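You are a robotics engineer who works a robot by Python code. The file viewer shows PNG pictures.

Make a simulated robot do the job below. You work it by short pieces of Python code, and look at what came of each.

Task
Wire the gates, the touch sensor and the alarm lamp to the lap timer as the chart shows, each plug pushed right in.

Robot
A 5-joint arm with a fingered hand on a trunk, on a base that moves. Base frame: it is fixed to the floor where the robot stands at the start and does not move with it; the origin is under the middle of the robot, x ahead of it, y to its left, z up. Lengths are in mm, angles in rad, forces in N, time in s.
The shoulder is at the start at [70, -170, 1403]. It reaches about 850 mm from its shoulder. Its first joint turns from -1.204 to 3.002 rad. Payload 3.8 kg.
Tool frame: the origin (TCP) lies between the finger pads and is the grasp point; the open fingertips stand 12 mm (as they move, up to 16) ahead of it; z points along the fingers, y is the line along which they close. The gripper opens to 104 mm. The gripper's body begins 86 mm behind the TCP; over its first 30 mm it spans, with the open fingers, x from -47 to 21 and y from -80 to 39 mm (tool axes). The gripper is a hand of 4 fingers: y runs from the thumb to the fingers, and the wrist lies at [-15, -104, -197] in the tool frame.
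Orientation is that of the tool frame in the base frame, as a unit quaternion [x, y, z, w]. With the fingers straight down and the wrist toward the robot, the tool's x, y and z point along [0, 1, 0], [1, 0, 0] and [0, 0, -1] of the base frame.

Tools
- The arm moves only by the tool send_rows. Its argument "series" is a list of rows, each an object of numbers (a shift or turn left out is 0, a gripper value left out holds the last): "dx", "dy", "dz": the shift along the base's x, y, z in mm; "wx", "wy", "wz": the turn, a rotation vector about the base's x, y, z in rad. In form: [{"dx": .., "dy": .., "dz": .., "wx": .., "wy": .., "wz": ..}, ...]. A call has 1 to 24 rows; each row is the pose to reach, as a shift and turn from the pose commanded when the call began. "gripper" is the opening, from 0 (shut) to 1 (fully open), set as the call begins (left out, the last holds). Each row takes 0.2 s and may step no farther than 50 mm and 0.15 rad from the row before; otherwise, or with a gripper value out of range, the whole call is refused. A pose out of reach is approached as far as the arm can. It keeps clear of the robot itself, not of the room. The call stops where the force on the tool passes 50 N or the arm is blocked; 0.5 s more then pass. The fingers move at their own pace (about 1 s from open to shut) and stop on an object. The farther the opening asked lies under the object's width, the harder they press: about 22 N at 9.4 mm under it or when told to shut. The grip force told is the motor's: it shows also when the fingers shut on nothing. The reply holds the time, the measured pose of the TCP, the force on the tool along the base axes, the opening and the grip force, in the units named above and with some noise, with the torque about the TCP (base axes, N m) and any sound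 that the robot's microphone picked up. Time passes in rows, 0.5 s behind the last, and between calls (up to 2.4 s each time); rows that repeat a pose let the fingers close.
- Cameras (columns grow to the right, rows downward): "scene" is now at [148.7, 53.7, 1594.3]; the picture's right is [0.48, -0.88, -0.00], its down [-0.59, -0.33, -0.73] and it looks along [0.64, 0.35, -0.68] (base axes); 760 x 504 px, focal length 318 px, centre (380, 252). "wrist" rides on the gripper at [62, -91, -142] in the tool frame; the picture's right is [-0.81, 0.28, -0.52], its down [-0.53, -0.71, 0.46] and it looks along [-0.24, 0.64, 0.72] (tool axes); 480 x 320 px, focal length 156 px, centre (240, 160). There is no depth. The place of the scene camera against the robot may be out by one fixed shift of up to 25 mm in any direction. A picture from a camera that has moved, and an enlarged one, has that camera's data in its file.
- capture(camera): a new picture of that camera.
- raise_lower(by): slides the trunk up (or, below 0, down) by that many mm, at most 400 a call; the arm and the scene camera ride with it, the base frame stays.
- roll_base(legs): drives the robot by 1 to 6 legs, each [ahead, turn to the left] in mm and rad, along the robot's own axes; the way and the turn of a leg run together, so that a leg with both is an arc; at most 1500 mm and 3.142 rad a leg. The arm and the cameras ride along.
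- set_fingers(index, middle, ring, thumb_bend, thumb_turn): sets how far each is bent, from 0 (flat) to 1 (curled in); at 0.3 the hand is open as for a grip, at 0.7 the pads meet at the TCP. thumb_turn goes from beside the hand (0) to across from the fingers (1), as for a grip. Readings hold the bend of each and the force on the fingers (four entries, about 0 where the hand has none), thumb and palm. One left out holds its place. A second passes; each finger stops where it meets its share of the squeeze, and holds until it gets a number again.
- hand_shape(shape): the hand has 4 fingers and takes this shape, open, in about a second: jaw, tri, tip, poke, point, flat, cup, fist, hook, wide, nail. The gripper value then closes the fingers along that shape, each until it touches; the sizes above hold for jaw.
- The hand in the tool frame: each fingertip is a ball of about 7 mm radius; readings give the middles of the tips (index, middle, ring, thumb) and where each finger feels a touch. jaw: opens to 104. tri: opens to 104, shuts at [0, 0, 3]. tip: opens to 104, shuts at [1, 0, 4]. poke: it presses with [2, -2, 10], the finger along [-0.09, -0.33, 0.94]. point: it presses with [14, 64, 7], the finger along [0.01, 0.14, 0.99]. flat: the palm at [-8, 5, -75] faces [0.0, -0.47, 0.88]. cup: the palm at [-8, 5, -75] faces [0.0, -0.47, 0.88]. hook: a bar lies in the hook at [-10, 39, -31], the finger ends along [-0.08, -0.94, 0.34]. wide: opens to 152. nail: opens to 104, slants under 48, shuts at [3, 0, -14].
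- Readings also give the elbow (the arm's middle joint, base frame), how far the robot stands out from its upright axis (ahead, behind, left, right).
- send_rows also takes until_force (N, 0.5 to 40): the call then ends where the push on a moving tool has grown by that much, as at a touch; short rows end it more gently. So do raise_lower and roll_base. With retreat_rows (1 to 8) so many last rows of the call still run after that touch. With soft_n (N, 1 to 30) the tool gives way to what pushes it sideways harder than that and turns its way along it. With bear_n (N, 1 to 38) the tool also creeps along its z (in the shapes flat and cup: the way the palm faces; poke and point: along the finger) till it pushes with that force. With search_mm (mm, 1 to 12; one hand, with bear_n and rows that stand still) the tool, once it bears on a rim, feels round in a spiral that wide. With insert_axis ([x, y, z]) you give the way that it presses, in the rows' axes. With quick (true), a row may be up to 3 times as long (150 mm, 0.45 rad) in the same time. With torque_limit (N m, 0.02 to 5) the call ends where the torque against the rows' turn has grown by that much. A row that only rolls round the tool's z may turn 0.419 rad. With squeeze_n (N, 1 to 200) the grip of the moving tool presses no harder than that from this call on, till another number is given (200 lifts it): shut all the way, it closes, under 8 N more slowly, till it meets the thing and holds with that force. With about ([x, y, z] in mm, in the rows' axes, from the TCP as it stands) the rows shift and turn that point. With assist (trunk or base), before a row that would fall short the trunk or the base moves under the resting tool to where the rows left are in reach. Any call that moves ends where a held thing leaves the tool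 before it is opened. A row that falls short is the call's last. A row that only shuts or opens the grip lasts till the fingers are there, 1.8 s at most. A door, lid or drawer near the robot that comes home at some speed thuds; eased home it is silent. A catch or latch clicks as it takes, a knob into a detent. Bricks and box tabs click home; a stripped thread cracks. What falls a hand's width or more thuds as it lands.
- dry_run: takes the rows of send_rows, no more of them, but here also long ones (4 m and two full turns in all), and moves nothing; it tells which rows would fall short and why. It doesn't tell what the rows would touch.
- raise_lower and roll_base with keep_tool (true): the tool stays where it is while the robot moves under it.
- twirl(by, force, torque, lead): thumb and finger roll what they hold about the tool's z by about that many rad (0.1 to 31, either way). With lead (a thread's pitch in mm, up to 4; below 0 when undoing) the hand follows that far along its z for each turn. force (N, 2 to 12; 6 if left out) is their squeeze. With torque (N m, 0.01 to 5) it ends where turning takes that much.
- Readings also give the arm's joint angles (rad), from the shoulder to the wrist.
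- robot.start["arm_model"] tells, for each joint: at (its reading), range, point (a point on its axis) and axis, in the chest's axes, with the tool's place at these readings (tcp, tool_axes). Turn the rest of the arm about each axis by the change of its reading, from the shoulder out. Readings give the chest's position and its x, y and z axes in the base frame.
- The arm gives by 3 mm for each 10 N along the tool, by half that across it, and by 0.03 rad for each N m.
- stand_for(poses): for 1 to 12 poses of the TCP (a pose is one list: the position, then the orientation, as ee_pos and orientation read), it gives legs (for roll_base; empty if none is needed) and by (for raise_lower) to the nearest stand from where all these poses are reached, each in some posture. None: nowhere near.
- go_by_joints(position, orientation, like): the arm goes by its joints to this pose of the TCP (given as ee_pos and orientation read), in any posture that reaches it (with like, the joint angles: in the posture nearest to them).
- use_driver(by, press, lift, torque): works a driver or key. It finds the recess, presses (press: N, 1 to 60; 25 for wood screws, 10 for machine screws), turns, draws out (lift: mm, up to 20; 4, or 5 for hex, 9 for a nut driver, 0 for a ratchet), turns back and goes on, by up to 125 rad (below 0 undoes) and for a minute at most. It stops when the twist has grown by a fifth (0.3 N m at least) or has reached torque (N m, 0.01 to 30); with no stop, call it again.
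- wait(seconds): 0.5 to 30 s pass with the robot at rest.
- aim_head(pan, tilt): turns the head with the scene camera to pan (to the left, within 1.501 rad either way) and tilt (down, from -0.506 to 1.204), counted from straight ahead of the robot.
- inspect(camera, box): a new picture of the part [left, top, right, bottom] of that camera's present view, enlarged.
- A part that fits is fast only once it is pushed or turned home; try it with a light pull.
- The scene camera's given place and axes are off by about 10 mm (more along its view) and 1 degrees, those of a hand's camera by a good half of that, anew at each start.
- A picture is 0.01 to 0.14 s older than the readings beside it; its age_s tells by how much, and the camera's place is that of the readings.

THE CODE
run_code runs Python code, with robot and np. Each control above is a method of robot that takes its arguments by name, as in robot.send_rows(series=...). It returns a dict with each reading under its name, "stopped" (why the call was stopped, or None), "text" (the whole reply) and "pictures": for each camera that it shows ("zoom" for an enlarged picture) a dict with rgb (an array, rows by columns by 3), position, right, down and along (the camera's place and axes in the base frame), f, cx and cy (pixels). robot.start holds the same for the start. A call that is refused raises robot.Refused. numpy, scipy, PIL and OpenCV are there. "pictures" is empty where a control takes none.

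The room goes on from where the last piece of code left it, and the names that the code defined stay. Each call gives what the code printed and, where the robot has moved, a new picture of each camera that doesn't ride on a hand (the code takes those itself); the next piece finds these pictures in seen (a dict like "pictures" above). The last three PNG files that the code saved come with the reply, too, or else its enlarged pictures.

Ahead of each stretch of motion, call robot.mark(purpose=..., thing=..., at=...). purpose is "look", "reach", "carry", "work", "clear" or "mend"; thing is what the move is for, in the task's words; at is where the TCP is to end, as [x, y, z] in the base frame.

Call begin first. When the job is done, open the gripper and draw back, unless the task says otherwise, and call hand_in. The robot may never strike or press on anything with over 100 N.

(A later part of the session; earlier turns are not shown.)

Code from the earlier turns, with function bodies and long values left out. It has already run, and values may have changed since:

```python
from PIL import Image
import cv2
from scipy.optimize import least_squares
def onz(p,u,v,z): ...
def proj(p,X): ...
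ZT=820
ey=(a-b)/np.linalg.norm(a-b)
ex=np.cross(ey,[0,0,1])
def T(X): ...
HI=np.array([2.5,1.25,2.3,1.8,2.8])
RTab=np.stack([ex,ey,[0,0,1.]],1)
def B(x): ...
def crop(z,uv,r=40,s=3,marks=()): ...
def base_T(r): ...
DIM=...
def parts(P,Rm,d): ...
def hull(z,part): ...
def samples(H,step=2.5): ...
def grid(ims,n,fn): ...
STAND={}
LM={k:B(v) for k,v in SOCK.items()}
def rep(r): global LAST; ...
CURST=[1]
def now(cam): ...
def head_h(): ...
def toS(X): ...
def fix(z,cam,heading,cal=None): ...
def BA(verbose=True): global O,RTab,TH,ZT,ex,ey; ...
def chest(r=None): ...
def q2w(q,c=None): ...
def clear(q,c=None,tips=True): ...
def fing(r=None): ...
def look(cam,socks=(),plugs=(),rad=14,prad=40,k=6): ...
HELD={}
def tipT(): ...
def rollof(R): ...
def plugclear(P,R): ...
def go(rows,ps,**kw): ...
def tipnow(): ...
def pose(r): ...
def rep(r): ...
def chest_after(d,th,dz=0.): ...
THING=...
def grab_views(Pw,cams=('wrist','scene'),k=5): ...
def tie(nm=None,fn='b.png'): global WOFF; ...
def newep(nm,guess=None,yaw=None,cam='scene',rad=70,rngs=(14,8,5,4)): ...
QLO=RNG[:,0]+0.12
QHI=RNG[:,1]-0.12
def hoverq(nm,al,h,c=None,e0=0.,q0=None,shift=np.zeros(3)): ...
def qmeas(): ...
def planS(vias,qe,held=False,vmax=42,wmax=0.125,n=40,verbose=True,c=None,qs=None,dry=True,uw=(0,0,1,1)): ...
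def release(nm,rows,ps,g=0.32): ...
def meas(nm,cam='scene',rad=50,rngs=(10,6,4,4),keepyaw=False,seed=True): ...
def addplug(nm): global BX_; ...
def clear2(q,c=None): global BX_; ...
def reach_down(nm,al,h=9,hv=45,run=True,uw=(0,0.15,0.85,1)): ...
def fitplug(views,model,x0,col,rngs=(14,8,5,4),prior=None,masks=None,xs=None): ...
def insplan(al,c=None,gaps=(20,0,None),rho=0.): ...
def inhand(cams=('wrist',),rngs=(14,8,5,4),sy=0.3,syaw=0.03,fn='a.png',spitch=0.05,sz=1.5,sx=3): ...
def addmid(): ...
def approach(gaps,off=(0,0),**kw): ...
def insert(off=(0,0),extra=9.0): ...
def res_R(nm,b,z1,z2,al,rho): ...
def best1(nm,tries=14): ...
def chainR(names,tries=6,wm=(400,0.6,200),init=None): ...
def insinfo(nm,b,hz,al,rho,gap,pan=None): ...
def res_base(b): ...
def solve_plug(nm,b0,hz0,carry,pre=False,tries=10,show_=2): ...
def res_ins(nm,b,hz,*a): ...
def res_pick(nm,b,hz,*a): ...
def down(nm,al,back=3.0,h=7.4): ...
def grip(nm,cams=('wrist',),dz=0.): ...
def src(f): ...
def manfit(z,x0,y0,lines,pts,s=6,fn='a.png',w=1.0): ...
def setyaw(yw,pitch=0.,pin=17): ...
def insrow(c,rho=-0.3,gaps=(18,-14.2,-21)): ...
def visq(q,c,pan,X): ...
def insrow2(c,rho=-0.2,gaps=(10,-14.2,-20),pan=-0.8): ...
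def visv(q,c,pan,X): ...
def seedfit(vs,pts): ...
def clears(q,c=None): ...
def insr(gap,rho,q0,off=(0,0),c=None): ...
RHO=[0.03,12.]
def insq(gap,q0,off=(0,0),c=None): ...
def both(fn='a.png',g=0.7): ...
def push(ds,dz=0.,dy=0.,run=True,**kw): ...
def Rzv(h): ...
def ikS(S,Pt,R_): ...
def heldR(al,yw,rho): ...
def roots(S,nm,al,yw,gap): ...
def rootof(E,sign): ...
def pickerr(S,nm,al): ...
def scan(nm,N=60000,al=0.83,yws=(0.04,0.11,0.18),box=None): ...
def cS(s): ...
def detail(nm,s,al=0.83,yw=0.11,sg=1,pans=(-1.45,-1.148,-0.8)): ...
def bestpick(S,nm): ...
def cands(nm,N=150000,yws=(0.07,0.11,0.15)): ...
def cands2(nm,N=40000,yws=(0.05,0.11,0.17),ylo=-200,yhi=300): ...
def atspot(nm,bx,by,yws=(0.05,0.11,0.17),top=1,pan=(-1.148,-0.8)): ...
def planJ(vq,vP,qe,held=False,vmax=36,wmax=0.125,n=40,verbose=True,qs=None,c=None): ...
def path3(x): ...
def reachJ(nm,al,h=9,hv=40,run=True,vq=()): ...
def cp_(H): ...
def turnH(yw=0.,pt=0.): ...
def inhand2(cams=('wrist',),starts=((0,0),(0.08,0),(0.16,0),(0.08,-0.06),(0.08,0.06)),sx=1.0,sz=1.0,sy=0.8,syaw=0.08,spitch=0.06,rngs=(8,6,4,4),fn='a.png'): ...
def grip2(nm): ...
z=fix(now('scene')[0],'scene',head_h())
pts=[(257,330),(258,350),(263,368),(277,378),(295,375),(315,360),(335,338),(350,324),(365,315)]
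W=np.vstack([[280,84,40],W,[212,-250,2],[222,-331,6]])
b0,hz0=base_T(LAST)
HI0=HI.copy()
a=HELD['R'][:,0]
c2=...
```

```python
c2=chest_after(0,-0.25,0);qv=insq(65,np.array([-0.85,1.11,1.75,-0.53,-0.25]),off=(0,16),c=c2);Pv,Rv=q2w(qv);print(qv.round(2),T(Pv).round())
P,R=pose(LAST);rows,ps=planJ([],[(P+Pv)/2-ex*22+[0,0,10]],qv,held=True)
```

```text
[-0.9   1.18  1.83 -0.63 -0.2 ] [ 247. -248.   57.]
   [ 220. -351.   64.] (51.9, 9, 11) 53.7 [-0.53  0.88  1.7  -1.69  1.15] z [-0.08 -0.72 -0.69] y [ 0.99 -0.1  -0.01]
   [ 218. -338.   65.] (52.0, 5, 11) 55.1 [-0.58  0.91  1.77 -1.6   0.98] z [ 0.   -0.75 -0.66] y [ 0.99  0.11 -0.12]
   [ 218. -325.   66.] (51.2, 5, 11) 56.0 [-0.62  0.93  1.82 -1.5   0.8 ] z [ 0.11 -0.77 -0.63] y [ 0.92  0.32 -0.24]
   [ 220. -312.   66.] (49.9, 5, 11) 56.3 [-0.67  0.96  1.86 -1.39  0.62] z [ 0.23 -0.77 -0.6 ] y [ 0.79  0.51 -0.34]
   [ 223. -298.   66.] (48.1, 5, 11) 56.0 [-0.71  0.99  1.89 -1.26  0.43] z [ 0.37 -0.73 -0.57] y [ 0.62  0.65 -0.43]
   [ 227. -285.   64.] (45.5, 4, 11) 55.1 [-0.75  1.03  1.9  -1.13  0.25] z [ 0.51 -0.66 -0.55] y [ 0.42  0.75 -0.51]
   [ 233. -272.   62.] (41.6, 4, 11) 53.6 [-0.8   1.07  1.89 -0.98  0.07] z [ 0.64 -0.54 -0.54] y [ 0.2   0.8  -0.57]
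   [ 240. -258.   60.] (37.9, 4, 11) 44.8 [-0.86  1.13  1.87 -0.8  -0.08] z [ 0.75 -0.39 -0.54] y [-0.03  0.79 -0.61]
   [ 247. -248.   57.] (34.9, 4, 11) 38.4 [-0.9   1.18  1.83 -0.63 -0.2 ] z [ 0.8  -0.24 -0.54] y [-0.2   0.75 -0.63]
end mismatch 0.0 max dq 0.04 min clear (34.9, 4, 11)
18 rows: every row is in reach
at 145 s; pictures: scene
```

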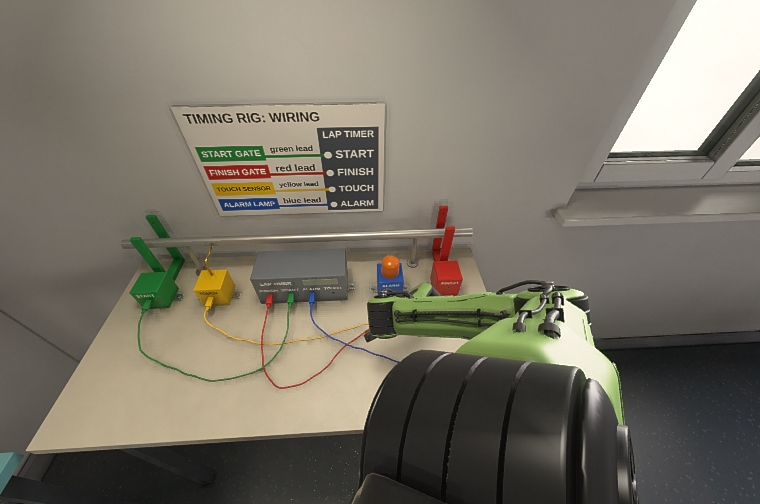

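```python
r=go(rows,ps);fing();addmid();vs=inhand2(starts=((0,0),(0.06,0),(-0.06,0),(0.12,0)))
z=grab_views(B([240,-270,10]),('scene',),3)[0];Image.fromarray(cv2.resize(z['rgb'],None,fx=1.8,fy=1.8)).save('b.png')
```

```text
t 149.3 stop None | T [ 246.5 -246.5   58.5] F [ 0.1 -0.   0.3] w 10.8 gf 9.6 q [-0.901  1.187  1.843 -0.651 -0.195] base [-356.438 -214.324    1.078] hz 551.7
    ['touch: [[1.1, 6.0, 4.0], -, -, [1.5, -7.7, 2.9]]', "joints allow a turn about the tool's z of: [0.0, 0.0]"]
   err T [-0.62  1.23  1.16] [-0.004 -0.002  0.   ]
   tips [[0.5, 10.9, 3.8], [-8.2, -3.5, -58.0], [-24.7, -4.5, -64.8], [-0.5, -13.4, 2.5]] bend [0.67, 1.0, 1.0, 0.65, 1.0] ff [8.1, 0.0, 0.1, 0.0, 7.9, 0.1]
    [-0.23 -0.01 -0.12 -0.04  0.01  0.01] 0.26 64
    [-0.17 -0.14 -0.07 -0.06  0.01  0.  ] 0.33 62
    [ 0.04  0.06 -0.39 -0.05  0.04  0.01] 0.61 61
    [ 0.26  0.11 -0.12 -0.07 -0.02 -0.02] 0.37 62
inhand dx [-0.23 -0.01 -0.12] [-0.039  0.01   0.008] [0. 0. 0.] fit 0.26 64 | pinch in plug [-19.1   0.2   1.2] axis tool [-0.687 -0.001  0.727] axis T [ 0.969  0.247 -0.012]
at 149 s; pictures: scene, a.png, b.png
```

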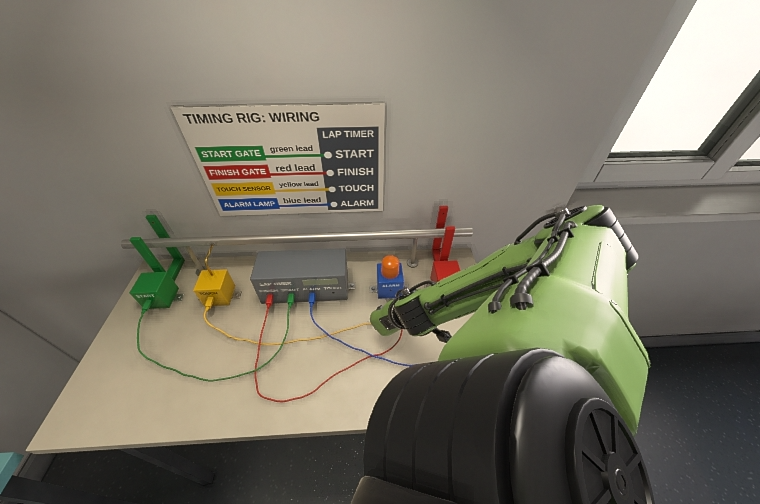

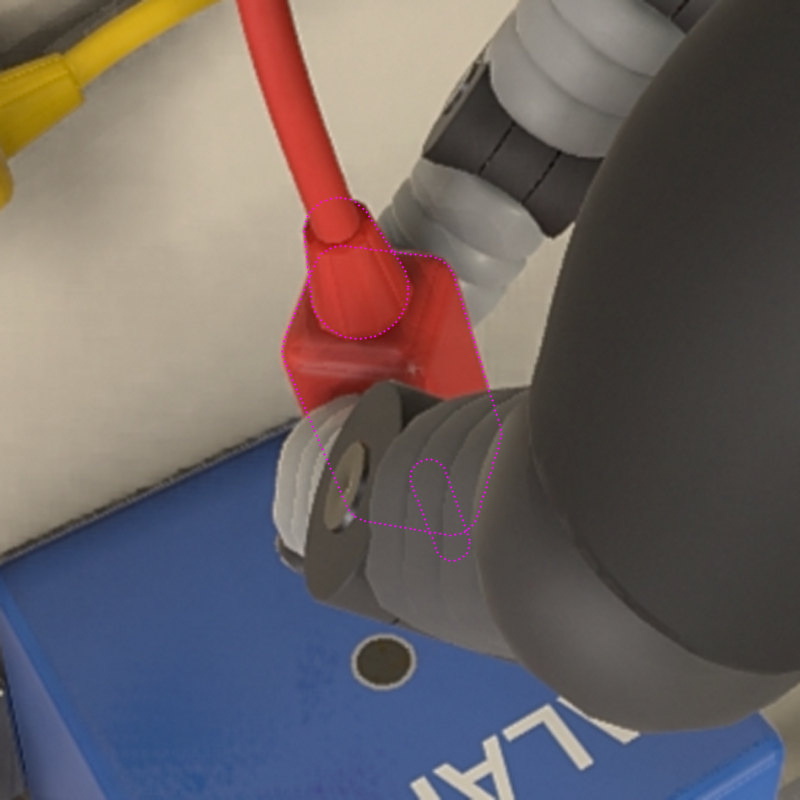

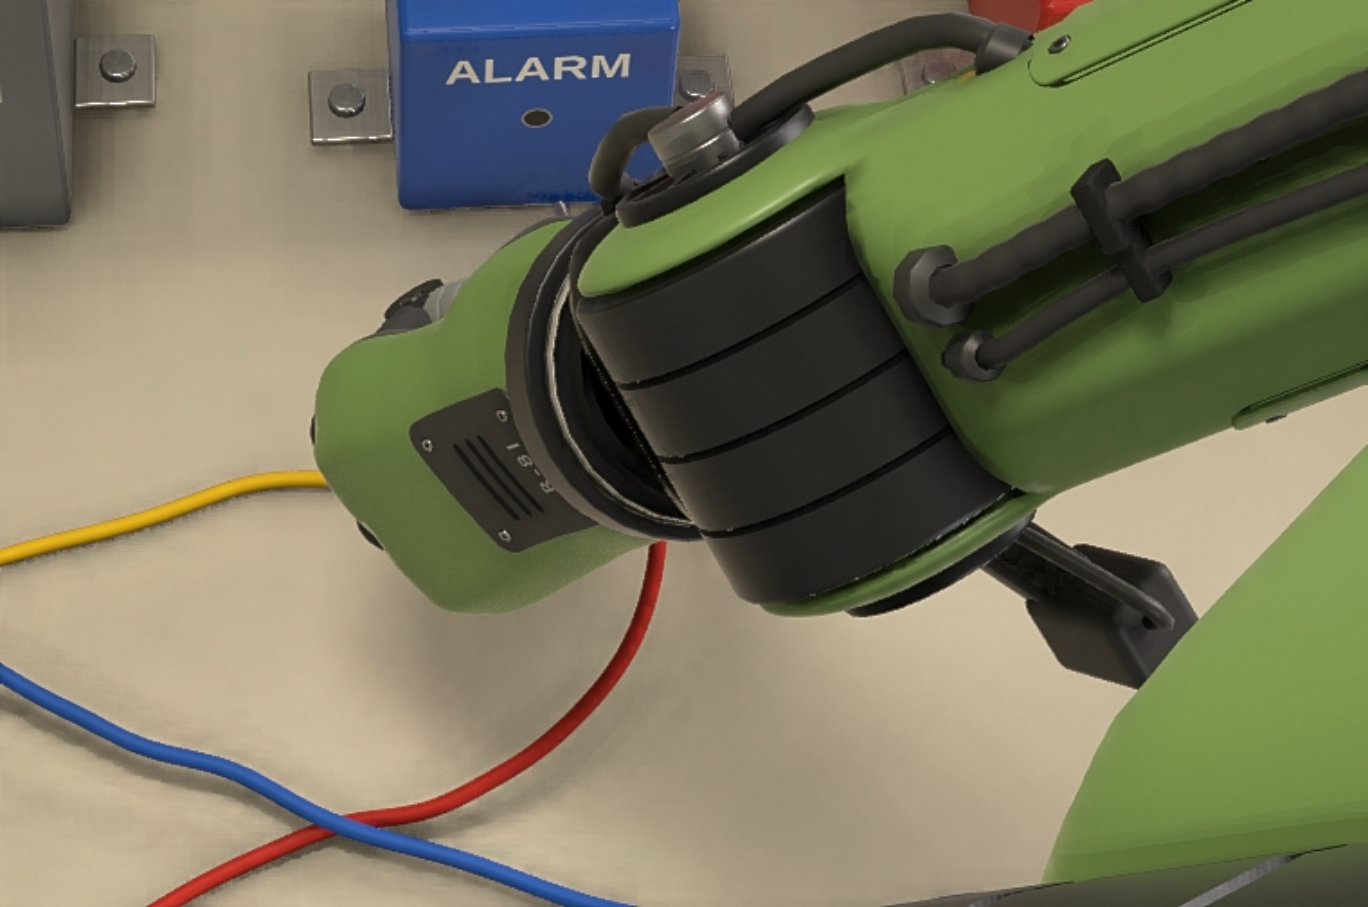

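```python
r=rep(robot.roll_base(legs=[[0,-0.25]]));CURST[0]=8;STAND[8]=STAND[7].copy();fing();addmid()
ims=look('scene',['yelR','bluR','redR'],['yelR']);BA(False);print(STAND[8]);grid(ims,4,'b.png');tipnow();vs=both()
q=qmeas()
for g in (45,30,18,10,0,-14,-22):
    q=insq(g,q);P,R=q2w(q);aw=R@HELD['R'][:,0];print('   ',g,q.round(2),'roll',round(rollof(R),2),(RTab.T@aw)[1:].round(3),visq(q,chest(),-1.148,P+R@tipT()),clear(q))
```

```text
t 150.7 stop None | T [ 219.8 -392.8   58.4] F [0.2 0.2 0.2] w 10.8 gf 9.3 q [-0.901  1.19   1.847 -0.654 -0.192] base [-356.24  -213.865    0.829] hz 551.7
    ['touch: [[1.6, 5.5, 3.8], -, -, [0.5, -7.5, 3.1]]']
   tips [[0.5, 10.9, 3.8], [-8.2, -3.5, -58.0], [-24.7, -4.5, -64.8], [0.8, -13.7, 2.2]] bend [0.67, 1.0, 1.0, 0.65, 1.0] ff [8.2, 0.0, 0.1, 0.1, 7.9, 0.1]
s25 yelR off px [ 0.9 -0.2] [17.0, 10.0, 49.0, 89.0] 
s25 bluR off px [ 0.6 -0.3] [15.0, 9.0, 48.0, 109.0] 
s25 redR off px [ 0.3 -0.1] [8.0, 5.0, 47.0, 139.0] 
s25 PyelR1 [ 252.2 -281.9    6.5] yaw -1.361 0.18 139
[ 0.131 -0.084 -0.   ]
   tip rel socket [-65.82   3.37  16.31] axis [-0.002 -0.014]
    45 [-0.83  1.12  1.7  -0.47 -0.23] roll -0.6 [-0. -0.] (-5.4, 0) (22.0, 4, 11)
    30 [-0.81  1.13  1.64 -0.37 -0.19] roll -0.54 [-0. -0.] (-2.7, 0) (23.4, 5, 11)
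    18 [-0.8   1.14  1.58 -0.28 -0.16] roll -0.49 [-0. -0.] (0.8, 0) (24.1, 5, 11)
    10 [-0.78  1.14  1.54 -0.22 -0.14] roll -0.45 [-0. -0.] (-0.3, 2) (24.7, 5, 11)
    0 [-0.76  1.13  1.48 -0.13 -0.12] roll -0.4 [0. 0.] (-2.2, 2) (23.2, 9, 4)
    -14 [-0.72  1.12  1.39  0.02 -0.09] roll -0.3 [-0.  0.] (-5.1, 2) (9.2, 9, 4)
    -22 [-0.68  1.1   1.31  0.13 -0.07] roll -0.23 [-0.  0.] (-7.3, 2) (1.3, 9, 4)
at 151 s; pictures: scene, b.png, a.png
```

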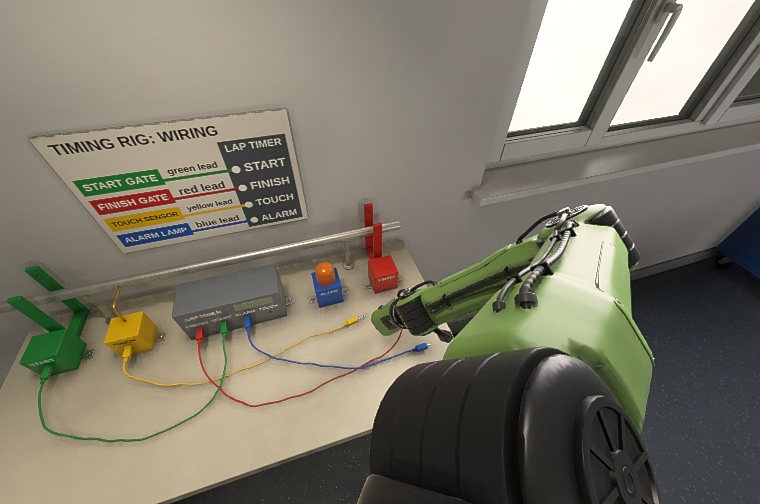

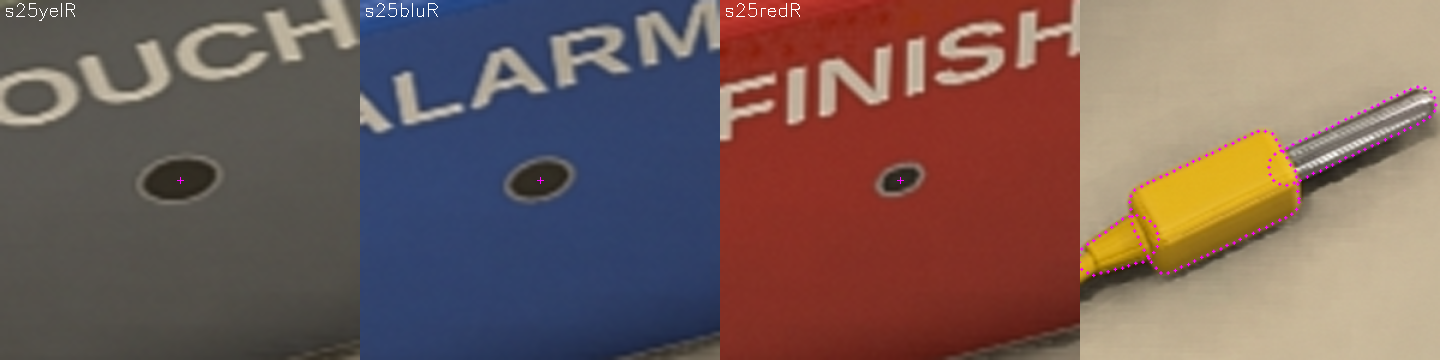

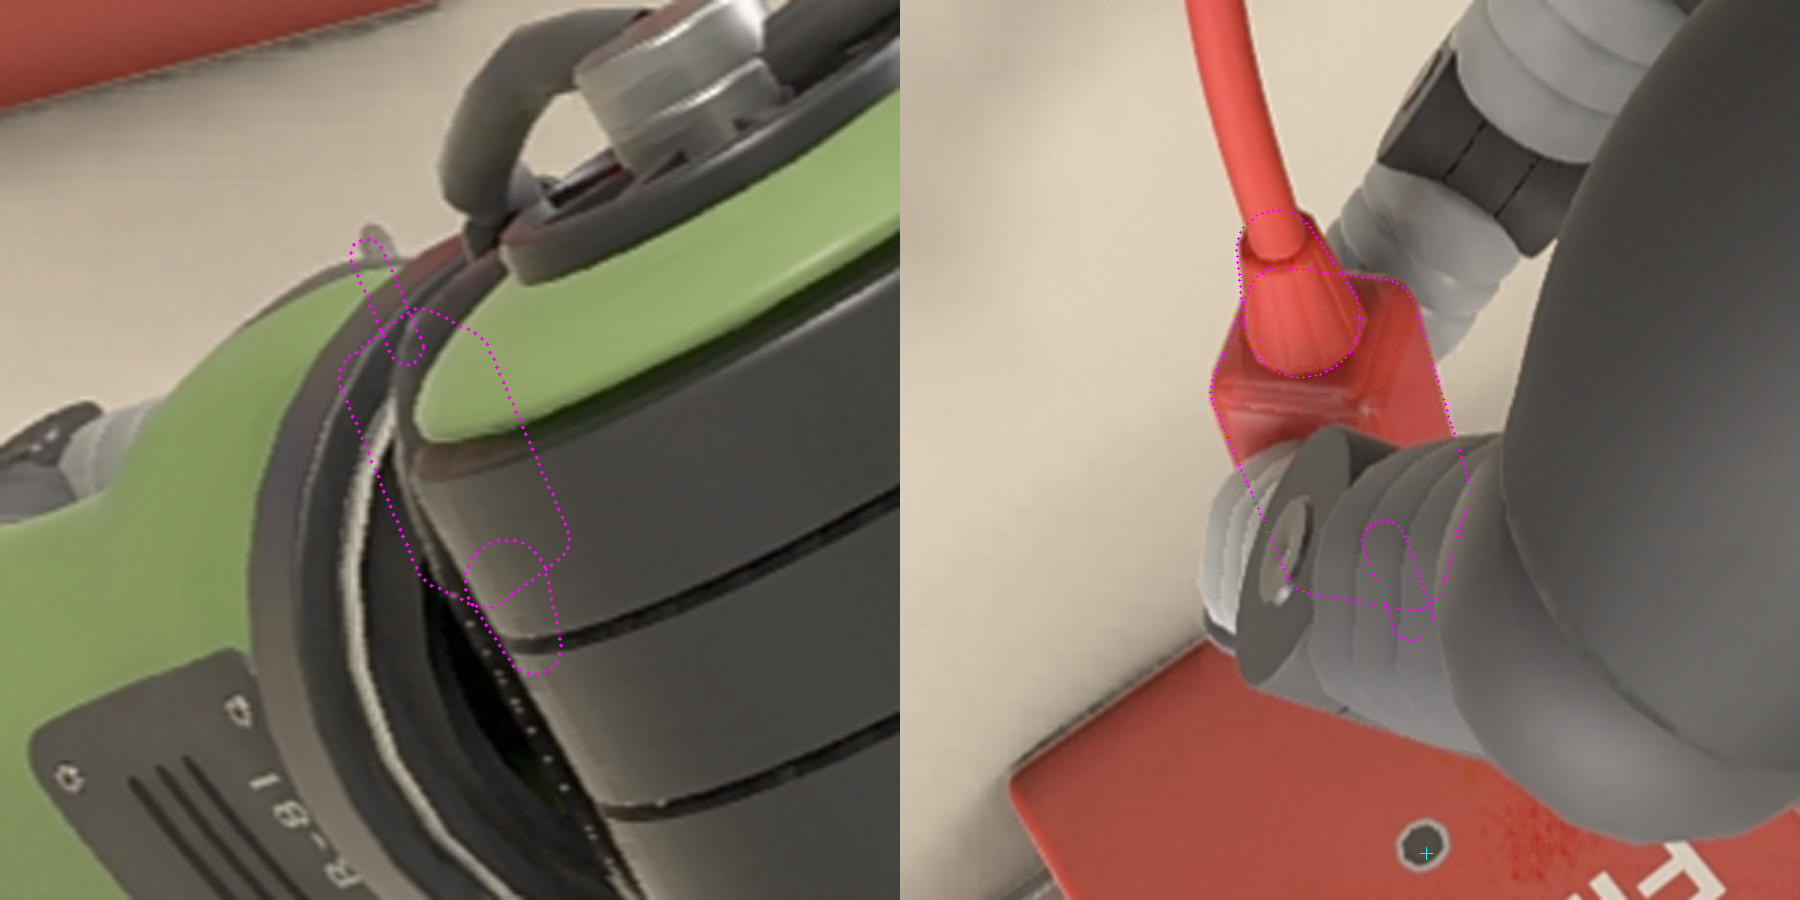

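```python
im=newep('bluR');Image.fromarray(im).save('c.png')
tie();vs=inhand2(('scene','wrist'),starts=((0,0),),syaw=0.03,spitch=0.03);tipnow()
qe=insq(15,insq(30,insq(45,qmeas())));Pe=q2w(qe)[0]
rows,ps=planJ([],[Pe-ex*20+[0,0,1]],qe,held=True,vmax=16,wmax=0.09)
```

```text
bluR scene T [ 127.9 -426.7    6.6] moved [0.4 0.1 0.4] yaw -1.547 fit 0.23 62 
   tie redR score 39.7 shift T [ 0.45 -0.09  0.85] 
    [-0.07 -0.06 -0.12  0.02  0.03 -0.01] 0.38 77
inhand dx [-0.07 -0.06 -0.12] [ 0.02   0.03  -0.015] [ 0.1 -0.   0.1] fit 0.38 77 | pinch in plug [-19.2   0.4   1.5] axis tool [-0.665 -0.016  0.747] axis T [ 0.999 -0.032 -0.028]
   tip rel socket [-65.47   2.16  16.66] axis [-0.032 -0.028]
   [ 220. -393.   59.] (36.6, 4, 11) 50.4 [-0.89  1.18  1.84 -0.65 -0.2 ] z [ 0.72 -0.44 -0.54] y [-0.01  0.77 -0.64]
   [ 228. -394.   55.] (33.4, 4, 11) 46.5 [-0.88  1.17  1.8  -0.59 -0.21] z [ 0.73 -0.42 -0.55] y [-0.01  0.79 -0.62]
   [ 235. -395.   52.] (30.7, 4, 11) 43.1 [-0.86  1.16  1.76 -0.54 -0.21] z [ 0.73 -0.41 -0.55] y [-0.01  0.8  -0.6 ]
   [ 242. -395.   49.] (28.5, 4, 11) 40.3 [-0.84  1.15  1.72 -0.5  -0.22] z [ 0.73 -0.39 -0.56] y [-0.01  0.81 -0.58]
   [ 249. -396.   47.] (26.8, 4, 11) 36.9 [-0.83  1.14  1.69 -0.45 -0.22] z [ 0.74 -0.37 -0.56] y [-0.01  0.83 -0.56]
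   [ 255. -396.   45.] (25.5, 4, 11) 30.7 [-0.82  1.14  1.66 -0.4  -0.22] z [ 0.74 -0.36 -0.57] y [-0.01  0.84 -0.54]
   [ 261. -396.   43.] (24.7, 5, 11) 24.7 [-0.8   1.13  1.63 -0.36 -0.22] z [ 0.74 -0.34 -0.58] y [-0.01  0.85 -0.52]
   [ 266. -397.   43.] (24.0, 5, 11) 19.1 [-0.79  1.13  1.6  -0.32 -0.22] z [ 0.74 -0.33 -0.58] y [-0.01  0.86 -0.5 ]
   [ 270. -397.   42.] (23.8, 5, 11) 14.9 [-0.78  1.13  1.58 -0.28 -0.21] z [ 0.75 -0.32 -0.59] y [-0.02  0.87 -0.49]
end mismatch 0.0 max dq 0.01 min clear (23.8, 5, 11)
5 rows: every row is in reach
at 151 s; pictures: scene, c.png, b.png, a.png
```

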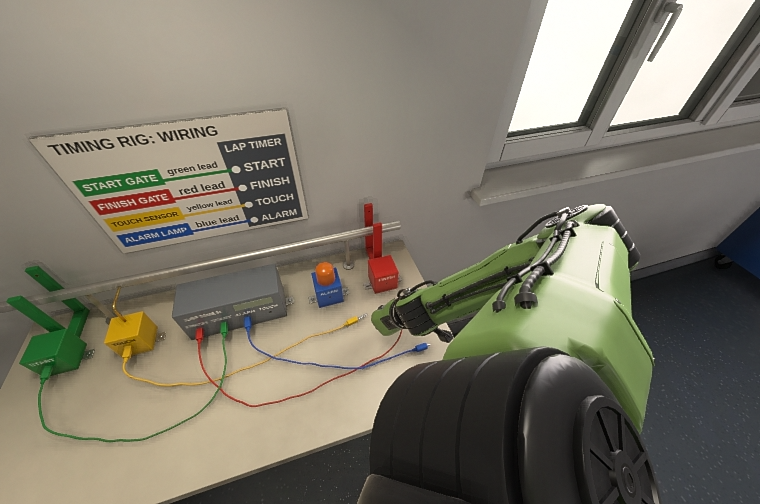

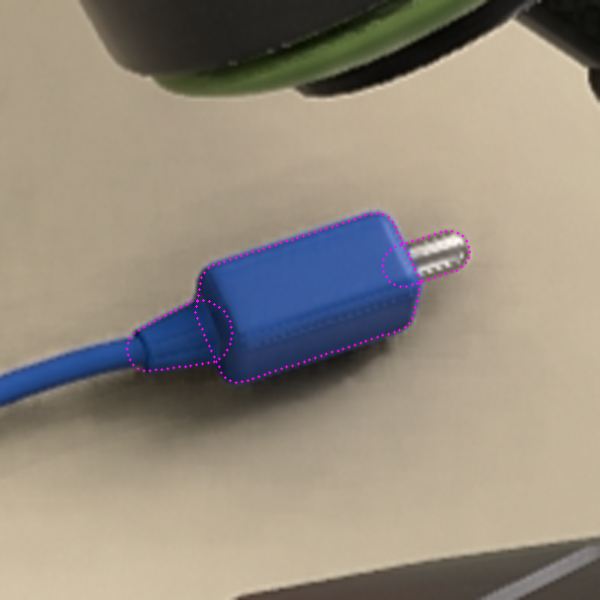

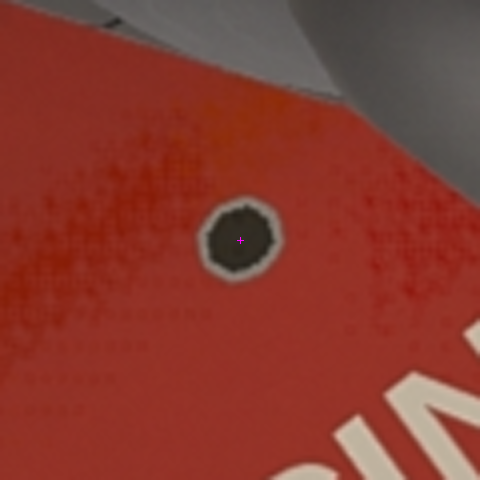

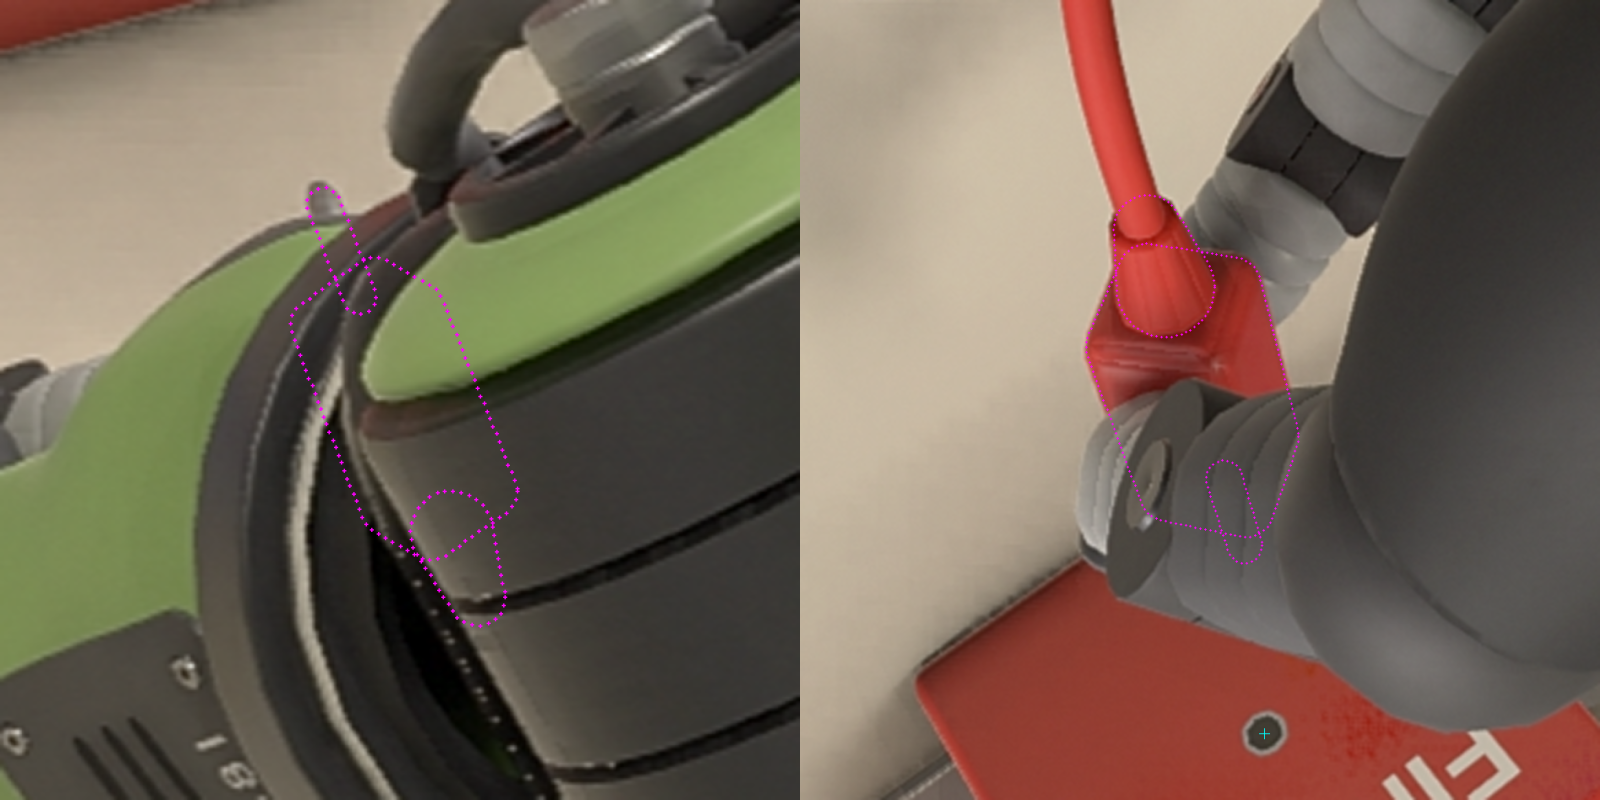

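```python
r=go(rows,ps,until_force=4);fing();addmid();tipnow();Hk=cp_(HELD)
vs=inhand2(('scene','wrist'),starts=((0,0),),syaw=0.025,spitch=0.025,sx=0.6,sz=0.6);tipnow()
def tipcrop(fn='b.png',r_=30):
    p,R=pose(LAST);X=p+R@tipT();Xs=toS(LM[HELD['sock']]);z=grab_views(X,('scene',),6)[0];u=proj(z,X);us=proj(z,Xs);g=(Xs-X)@ex
    z2=dict(z,rgb=(255*(z['rgb']/255.)**0.7).astype(np.uint8));c=(u+us)/2;s=14;im=crop(z2,c,r_,s)
    f=lambda P:tuple(int(round(v)) for v in (proj(z,P)-c+r_)*s-.5)
    cv2.line(im,f(Xs),f(Xs-ex*(g+10)),(0,255,255),1);cv2.circle(im,f(Xs-ex*g),4,(0,255,255),1)
    d=DIM[HELD['col']];H=(hull(z,parts(p+R@HELD['P'],R@HELD['R'],d)[2])-c+r_)*s-.5
    for a in samples(H,10)[0]: cv2.circle(im,(int(round(a[0])),int(round(a[1]))),1,(255,0,255),-1)
    print('px per mm: x',(np.array(f(X+ex*10))-f(X))/10,'y',(np.array(f(X+ey*10))-f(X))/10,'z',(np.array(f(X+[0,0,10]))-f(X))/10);Image.fromarray(im).save(fn)
tipcrop()
```

```text
t 153.3 stop None | T [ 271.3 -396.2   40.2] F [-0.2  0.4 -0.2] w 10.8 gf 9.6 q [-0.782  1.122  1.58  -0.29  -0.218] base [-356.443 -214.197    0.829] hz 551.7
    ['touch: [[0.6, 6.2, 4.5], -, -, [0.6, -8.6, 2.9]]', "joints allow a turn about the tool's z of: [0.0, 0.0]"]
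   err T [ 0.81  0.4  -1.99] [-0.002 -0.002  0.001]
   tips [[0.5, 10.9, 3.8], [-8.2, -3.5, -58.0], [-24.7, -4.5, -64.8], [0.8, -13.7, 2.2]] bend [0.66, 1.0, 1.0, 0.65, 1.0] ff [8.1, 0.0, 0.1, 0.0, 7.9, 0.0]
   tip rel socket [-14.18   0.41  -1.93] axis [0.001 0.001]
    [-0.05  0.08 -0.06 -0.02  0.    0.  ] 0.25 66
inhand dx [-0.05  0.08 -0.06] [-0.024  0.004  0.001] [-0.  -0.1  0. ] fit 0.25 66 | pinch in plug [-19.3   0.2   1.4] axis tool [-0.662 -0.015  0.749] axis T [ 1.    -0.001 -0.002]
   tip rel socket [-14.23   0.4   -2.14] axis [-0.001 -0.002]
px per mm: x [ -9.7 -23. ] y [-28.9   7.2] z [  0.8 -18.8]
at 153 s; pictures: scene, a.png, b.png
```

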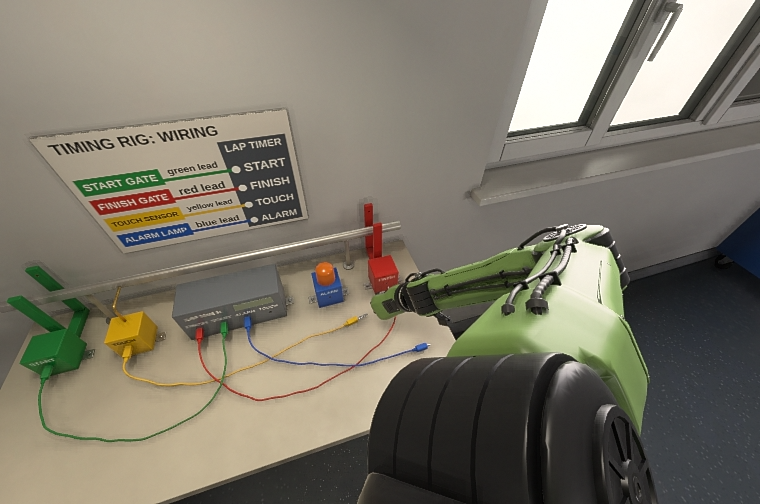

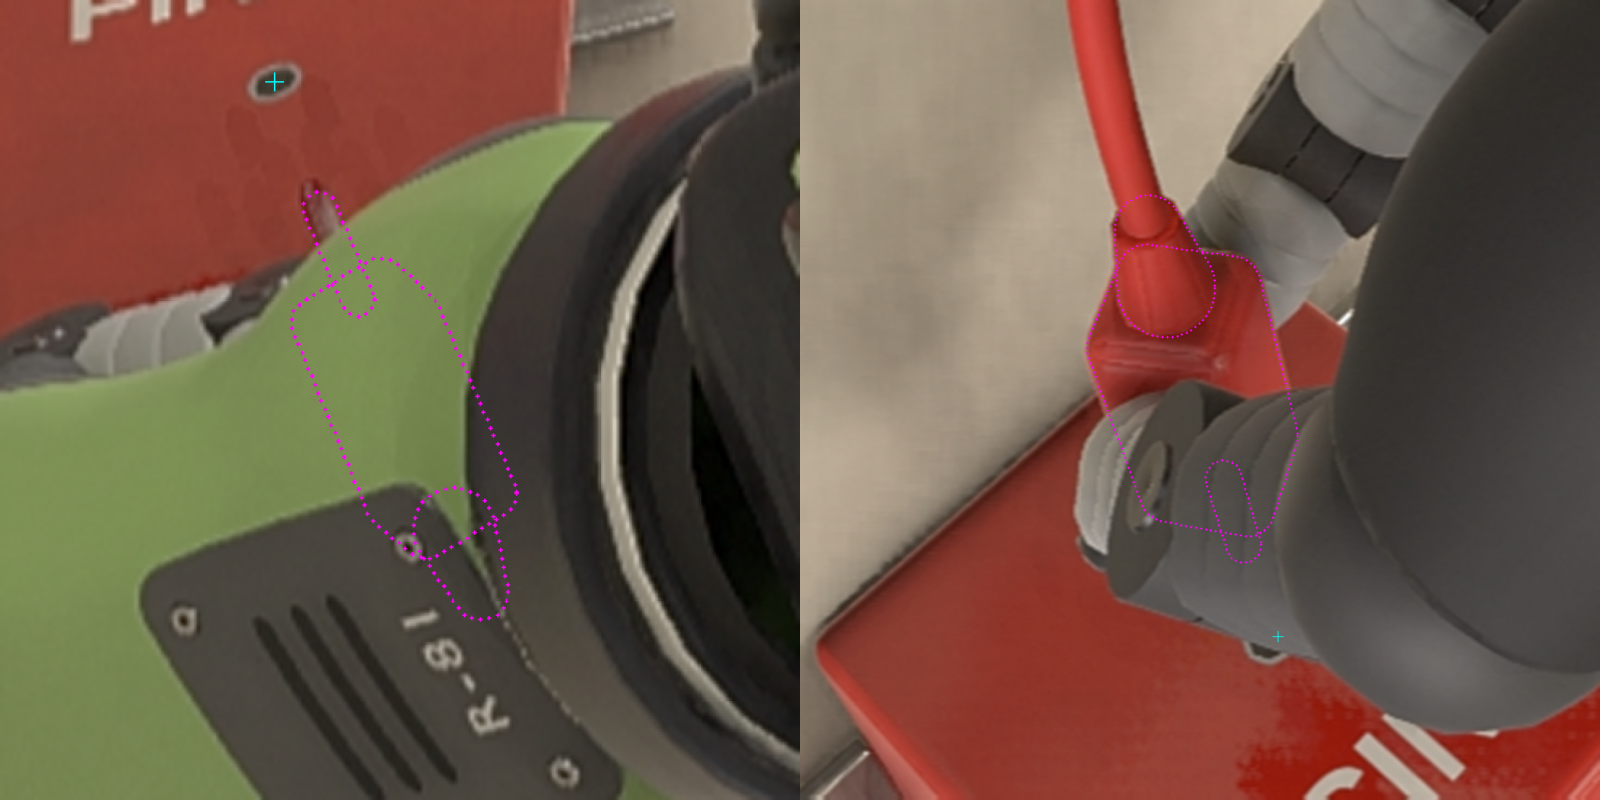

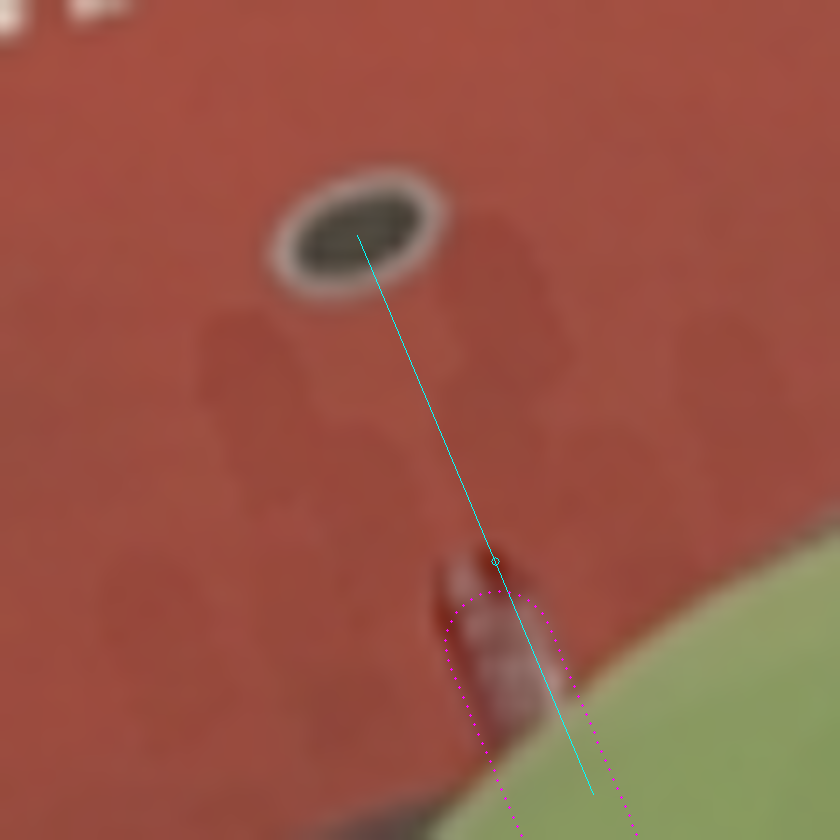

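```python
Xs=toS(LM['redR']);z=grab_views(Xs,('wrist',),6)[0];zw=z;us=proj(z,Xs);z2=dict(z,rgb=(255*(z['rgb']/255.)**0.7).astype(np.uint8));r_=30;s=14;im=crop(z2,us,r_,s)
f=lambda P:(proj(z,P)-us+r_)*s-.5
for rad in (2.05,2.8):
    for t in np.linspace(0,2*np.pi,40): a=f(Xs+rad*(ey*np.cos(t)+np.array([0,0,1])*np.sin(t)));cv2.circle(im,(int(a[0]),int(a[1])),1,(0,255,255),-1)
print('socket image shift per mm of hand shift: x',f(Xs-ex)-f(Xs),'y',f(Xs-ey)-f(Xs),'z',f(Xs-[0,0,1])-f(Xs));Image.fromarray(im).save('a.png')
```

```text
socket image shift per mm of hand shift: x [ -9.069 -30.188] y [-44.292  43.762] z [-43.004 -38.282]
at 153 s; pictures: a.png
```

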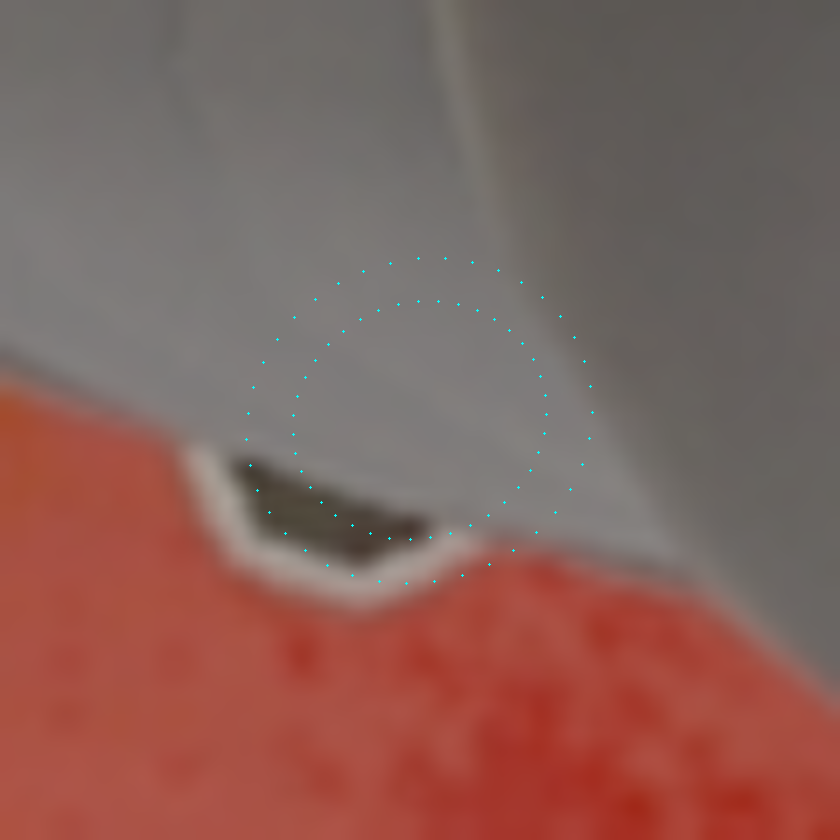

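```python
robot.mark(purpose='work',thing=THING['redR'],at=(toS(LM['redR'])-ex*22).tolist());RHO[:]=[-0.45,12.]
t=approach([10,6,3.5,1.7,0,-1.5,-3,-4.8,-7,-9.2,-11.4],off=(-0.2,-1.1),until_force=5);vs=both()
```

```text
t 156.3 stop stopped in row 11: the force on the tool changed by as much as was asked; the commanded pose now lies on the row's line, as far along as the tool got | T [ 293.5 -396.5   41.1] F [-1.  -1.1  0.7] w 10.9 gf 21.9 q [-0.738  1.122  1.445 -0.075 -0.143] base [-355.724 -215.053    0.829] hz 550.3
    ['touch: [[2.2, 6.4, 2.6], -, -, [1.2, -7.6, 2.9]]', "joints allow a turn about the tool's z of: [0.0, 0.0]", "stopped in row 11: the force on the tool changed by as much as was asked; the commanded pose now lies on the row's line, as far along as the tool got"]
   err T [-3.47  0.74 -0.45] [-0.014  0.013 -0.003]
   tips [[1.5, 10.0, 3.8], [-8.0, -2.2, -59.3], [-24.8, -3.4, -65.2], [0.2, -13.4, 1.7]] bend [0.68, 1.0, 1.0, 0.65, 1.0] ff [18.7, 0.0, 0.1, 0.1, 20.0, 0.0]
   tip rel socket [ 7.88  0.38 -1.95] axis [-0.003 -0.012]
at 156 s; pictures: scene, a.png
```

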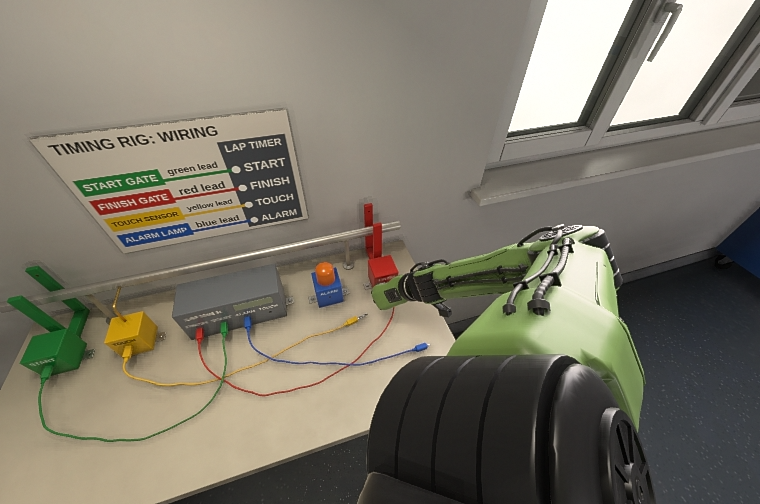

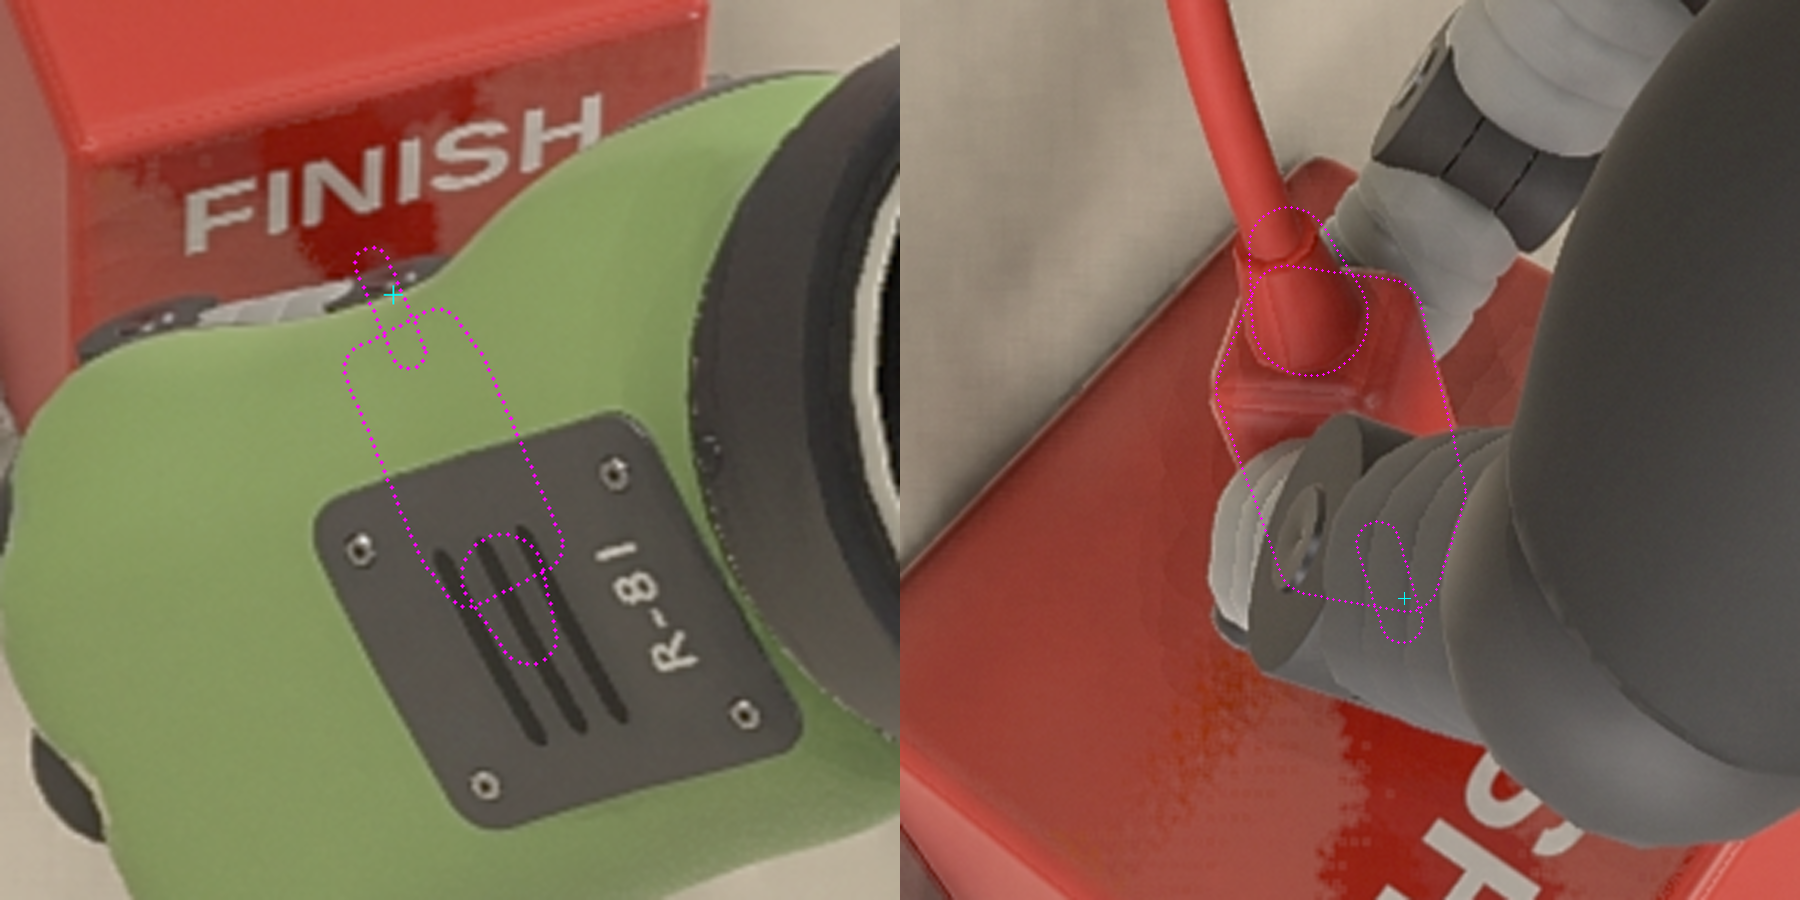

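```python
RHO[1]=18.
t=push([2.3,4.6,6.9,9.2,11.5,13.3,14.6],dz=0.3,dy=-0.3,until_force=18)
```

```text
t 158.1 stop stopped in row 7: the force on the tool changed by as much as was asked; the commanded pose now lies on the row's line, as far along as the tool got | T [ 297.6 -394.7   40.3] F [-9.6 -3.   5.8] w 12.1 gf 21.7 q [-0.707  1.1    1.386  0.017 -0.129] base [-357.575 -214.797    0.829] hz 551.9
    ['touch: [[2.0, 4.3, 3.1], -, -, [3.0, -10.1, 1.5]]', "joints allow a turn about the tool's z of: [0.0, 0.0]", "stopped in row 7: the force on the tool changed by as much as was asked; the commanded pose now lies on the row's line, as far along as the tool got"]
   tips [[1.5, 7.4, 2.7], [-8.0, -2.2, -59.3], [-24.9, -4.3, -66.5], [3.1, -13.6, 2.5]] bend [0.7, 1.0, 1.0, 0.64, 1.0] ff [19.0, 0.0, 0.0, 0.0, 23.4, 0.1]
   tip rel socket [12.02  2.35 -2.97] axis [-0.004 -0.011]
at 158 s; pictures: scene
```

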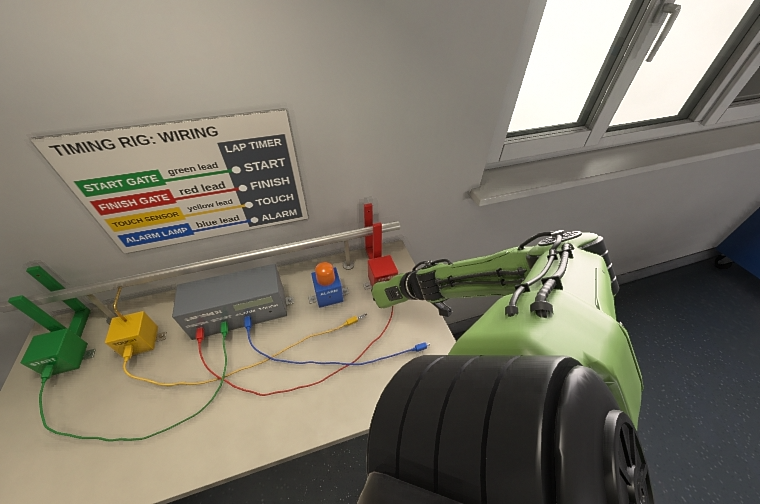

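```python
vs=both();Hk=cp_(HELD);addmid();v2=inhand2(starts=((0,0),(0.06,0),(0,-0.05)),sy=1.5,sx=1.5,sz=1.5,fn='b.png');tipnow();Hw=cp_(HELD);HELD.update(Hk)
```

```text
[-0.58 -0.62 -0.81  0.08 -0.05 -0.01] 0.32 58
    [-0.85 -0.59 -0.9   0.11 -0.04 -0.  ] 0.26 59
    [-0.89 -0.56 -0.89  0.1  -0.03  0.01] 0.29 59
inhand dx [-0.85 -0.59 -0.9 ] [ 0.112 -0.036 -0.004] [0. 0. 0.] fit 0.26 59 | pinch in plug [-19.1   0.4   1.8] axis tool [-0.689 -0.021  0.725] axis T [1.    0.002 0.025]
   tip rel socket [11.15  1.71 -2.43] axis [0.002 0.025]
at 158 s; pictures: a.png, b.png
```

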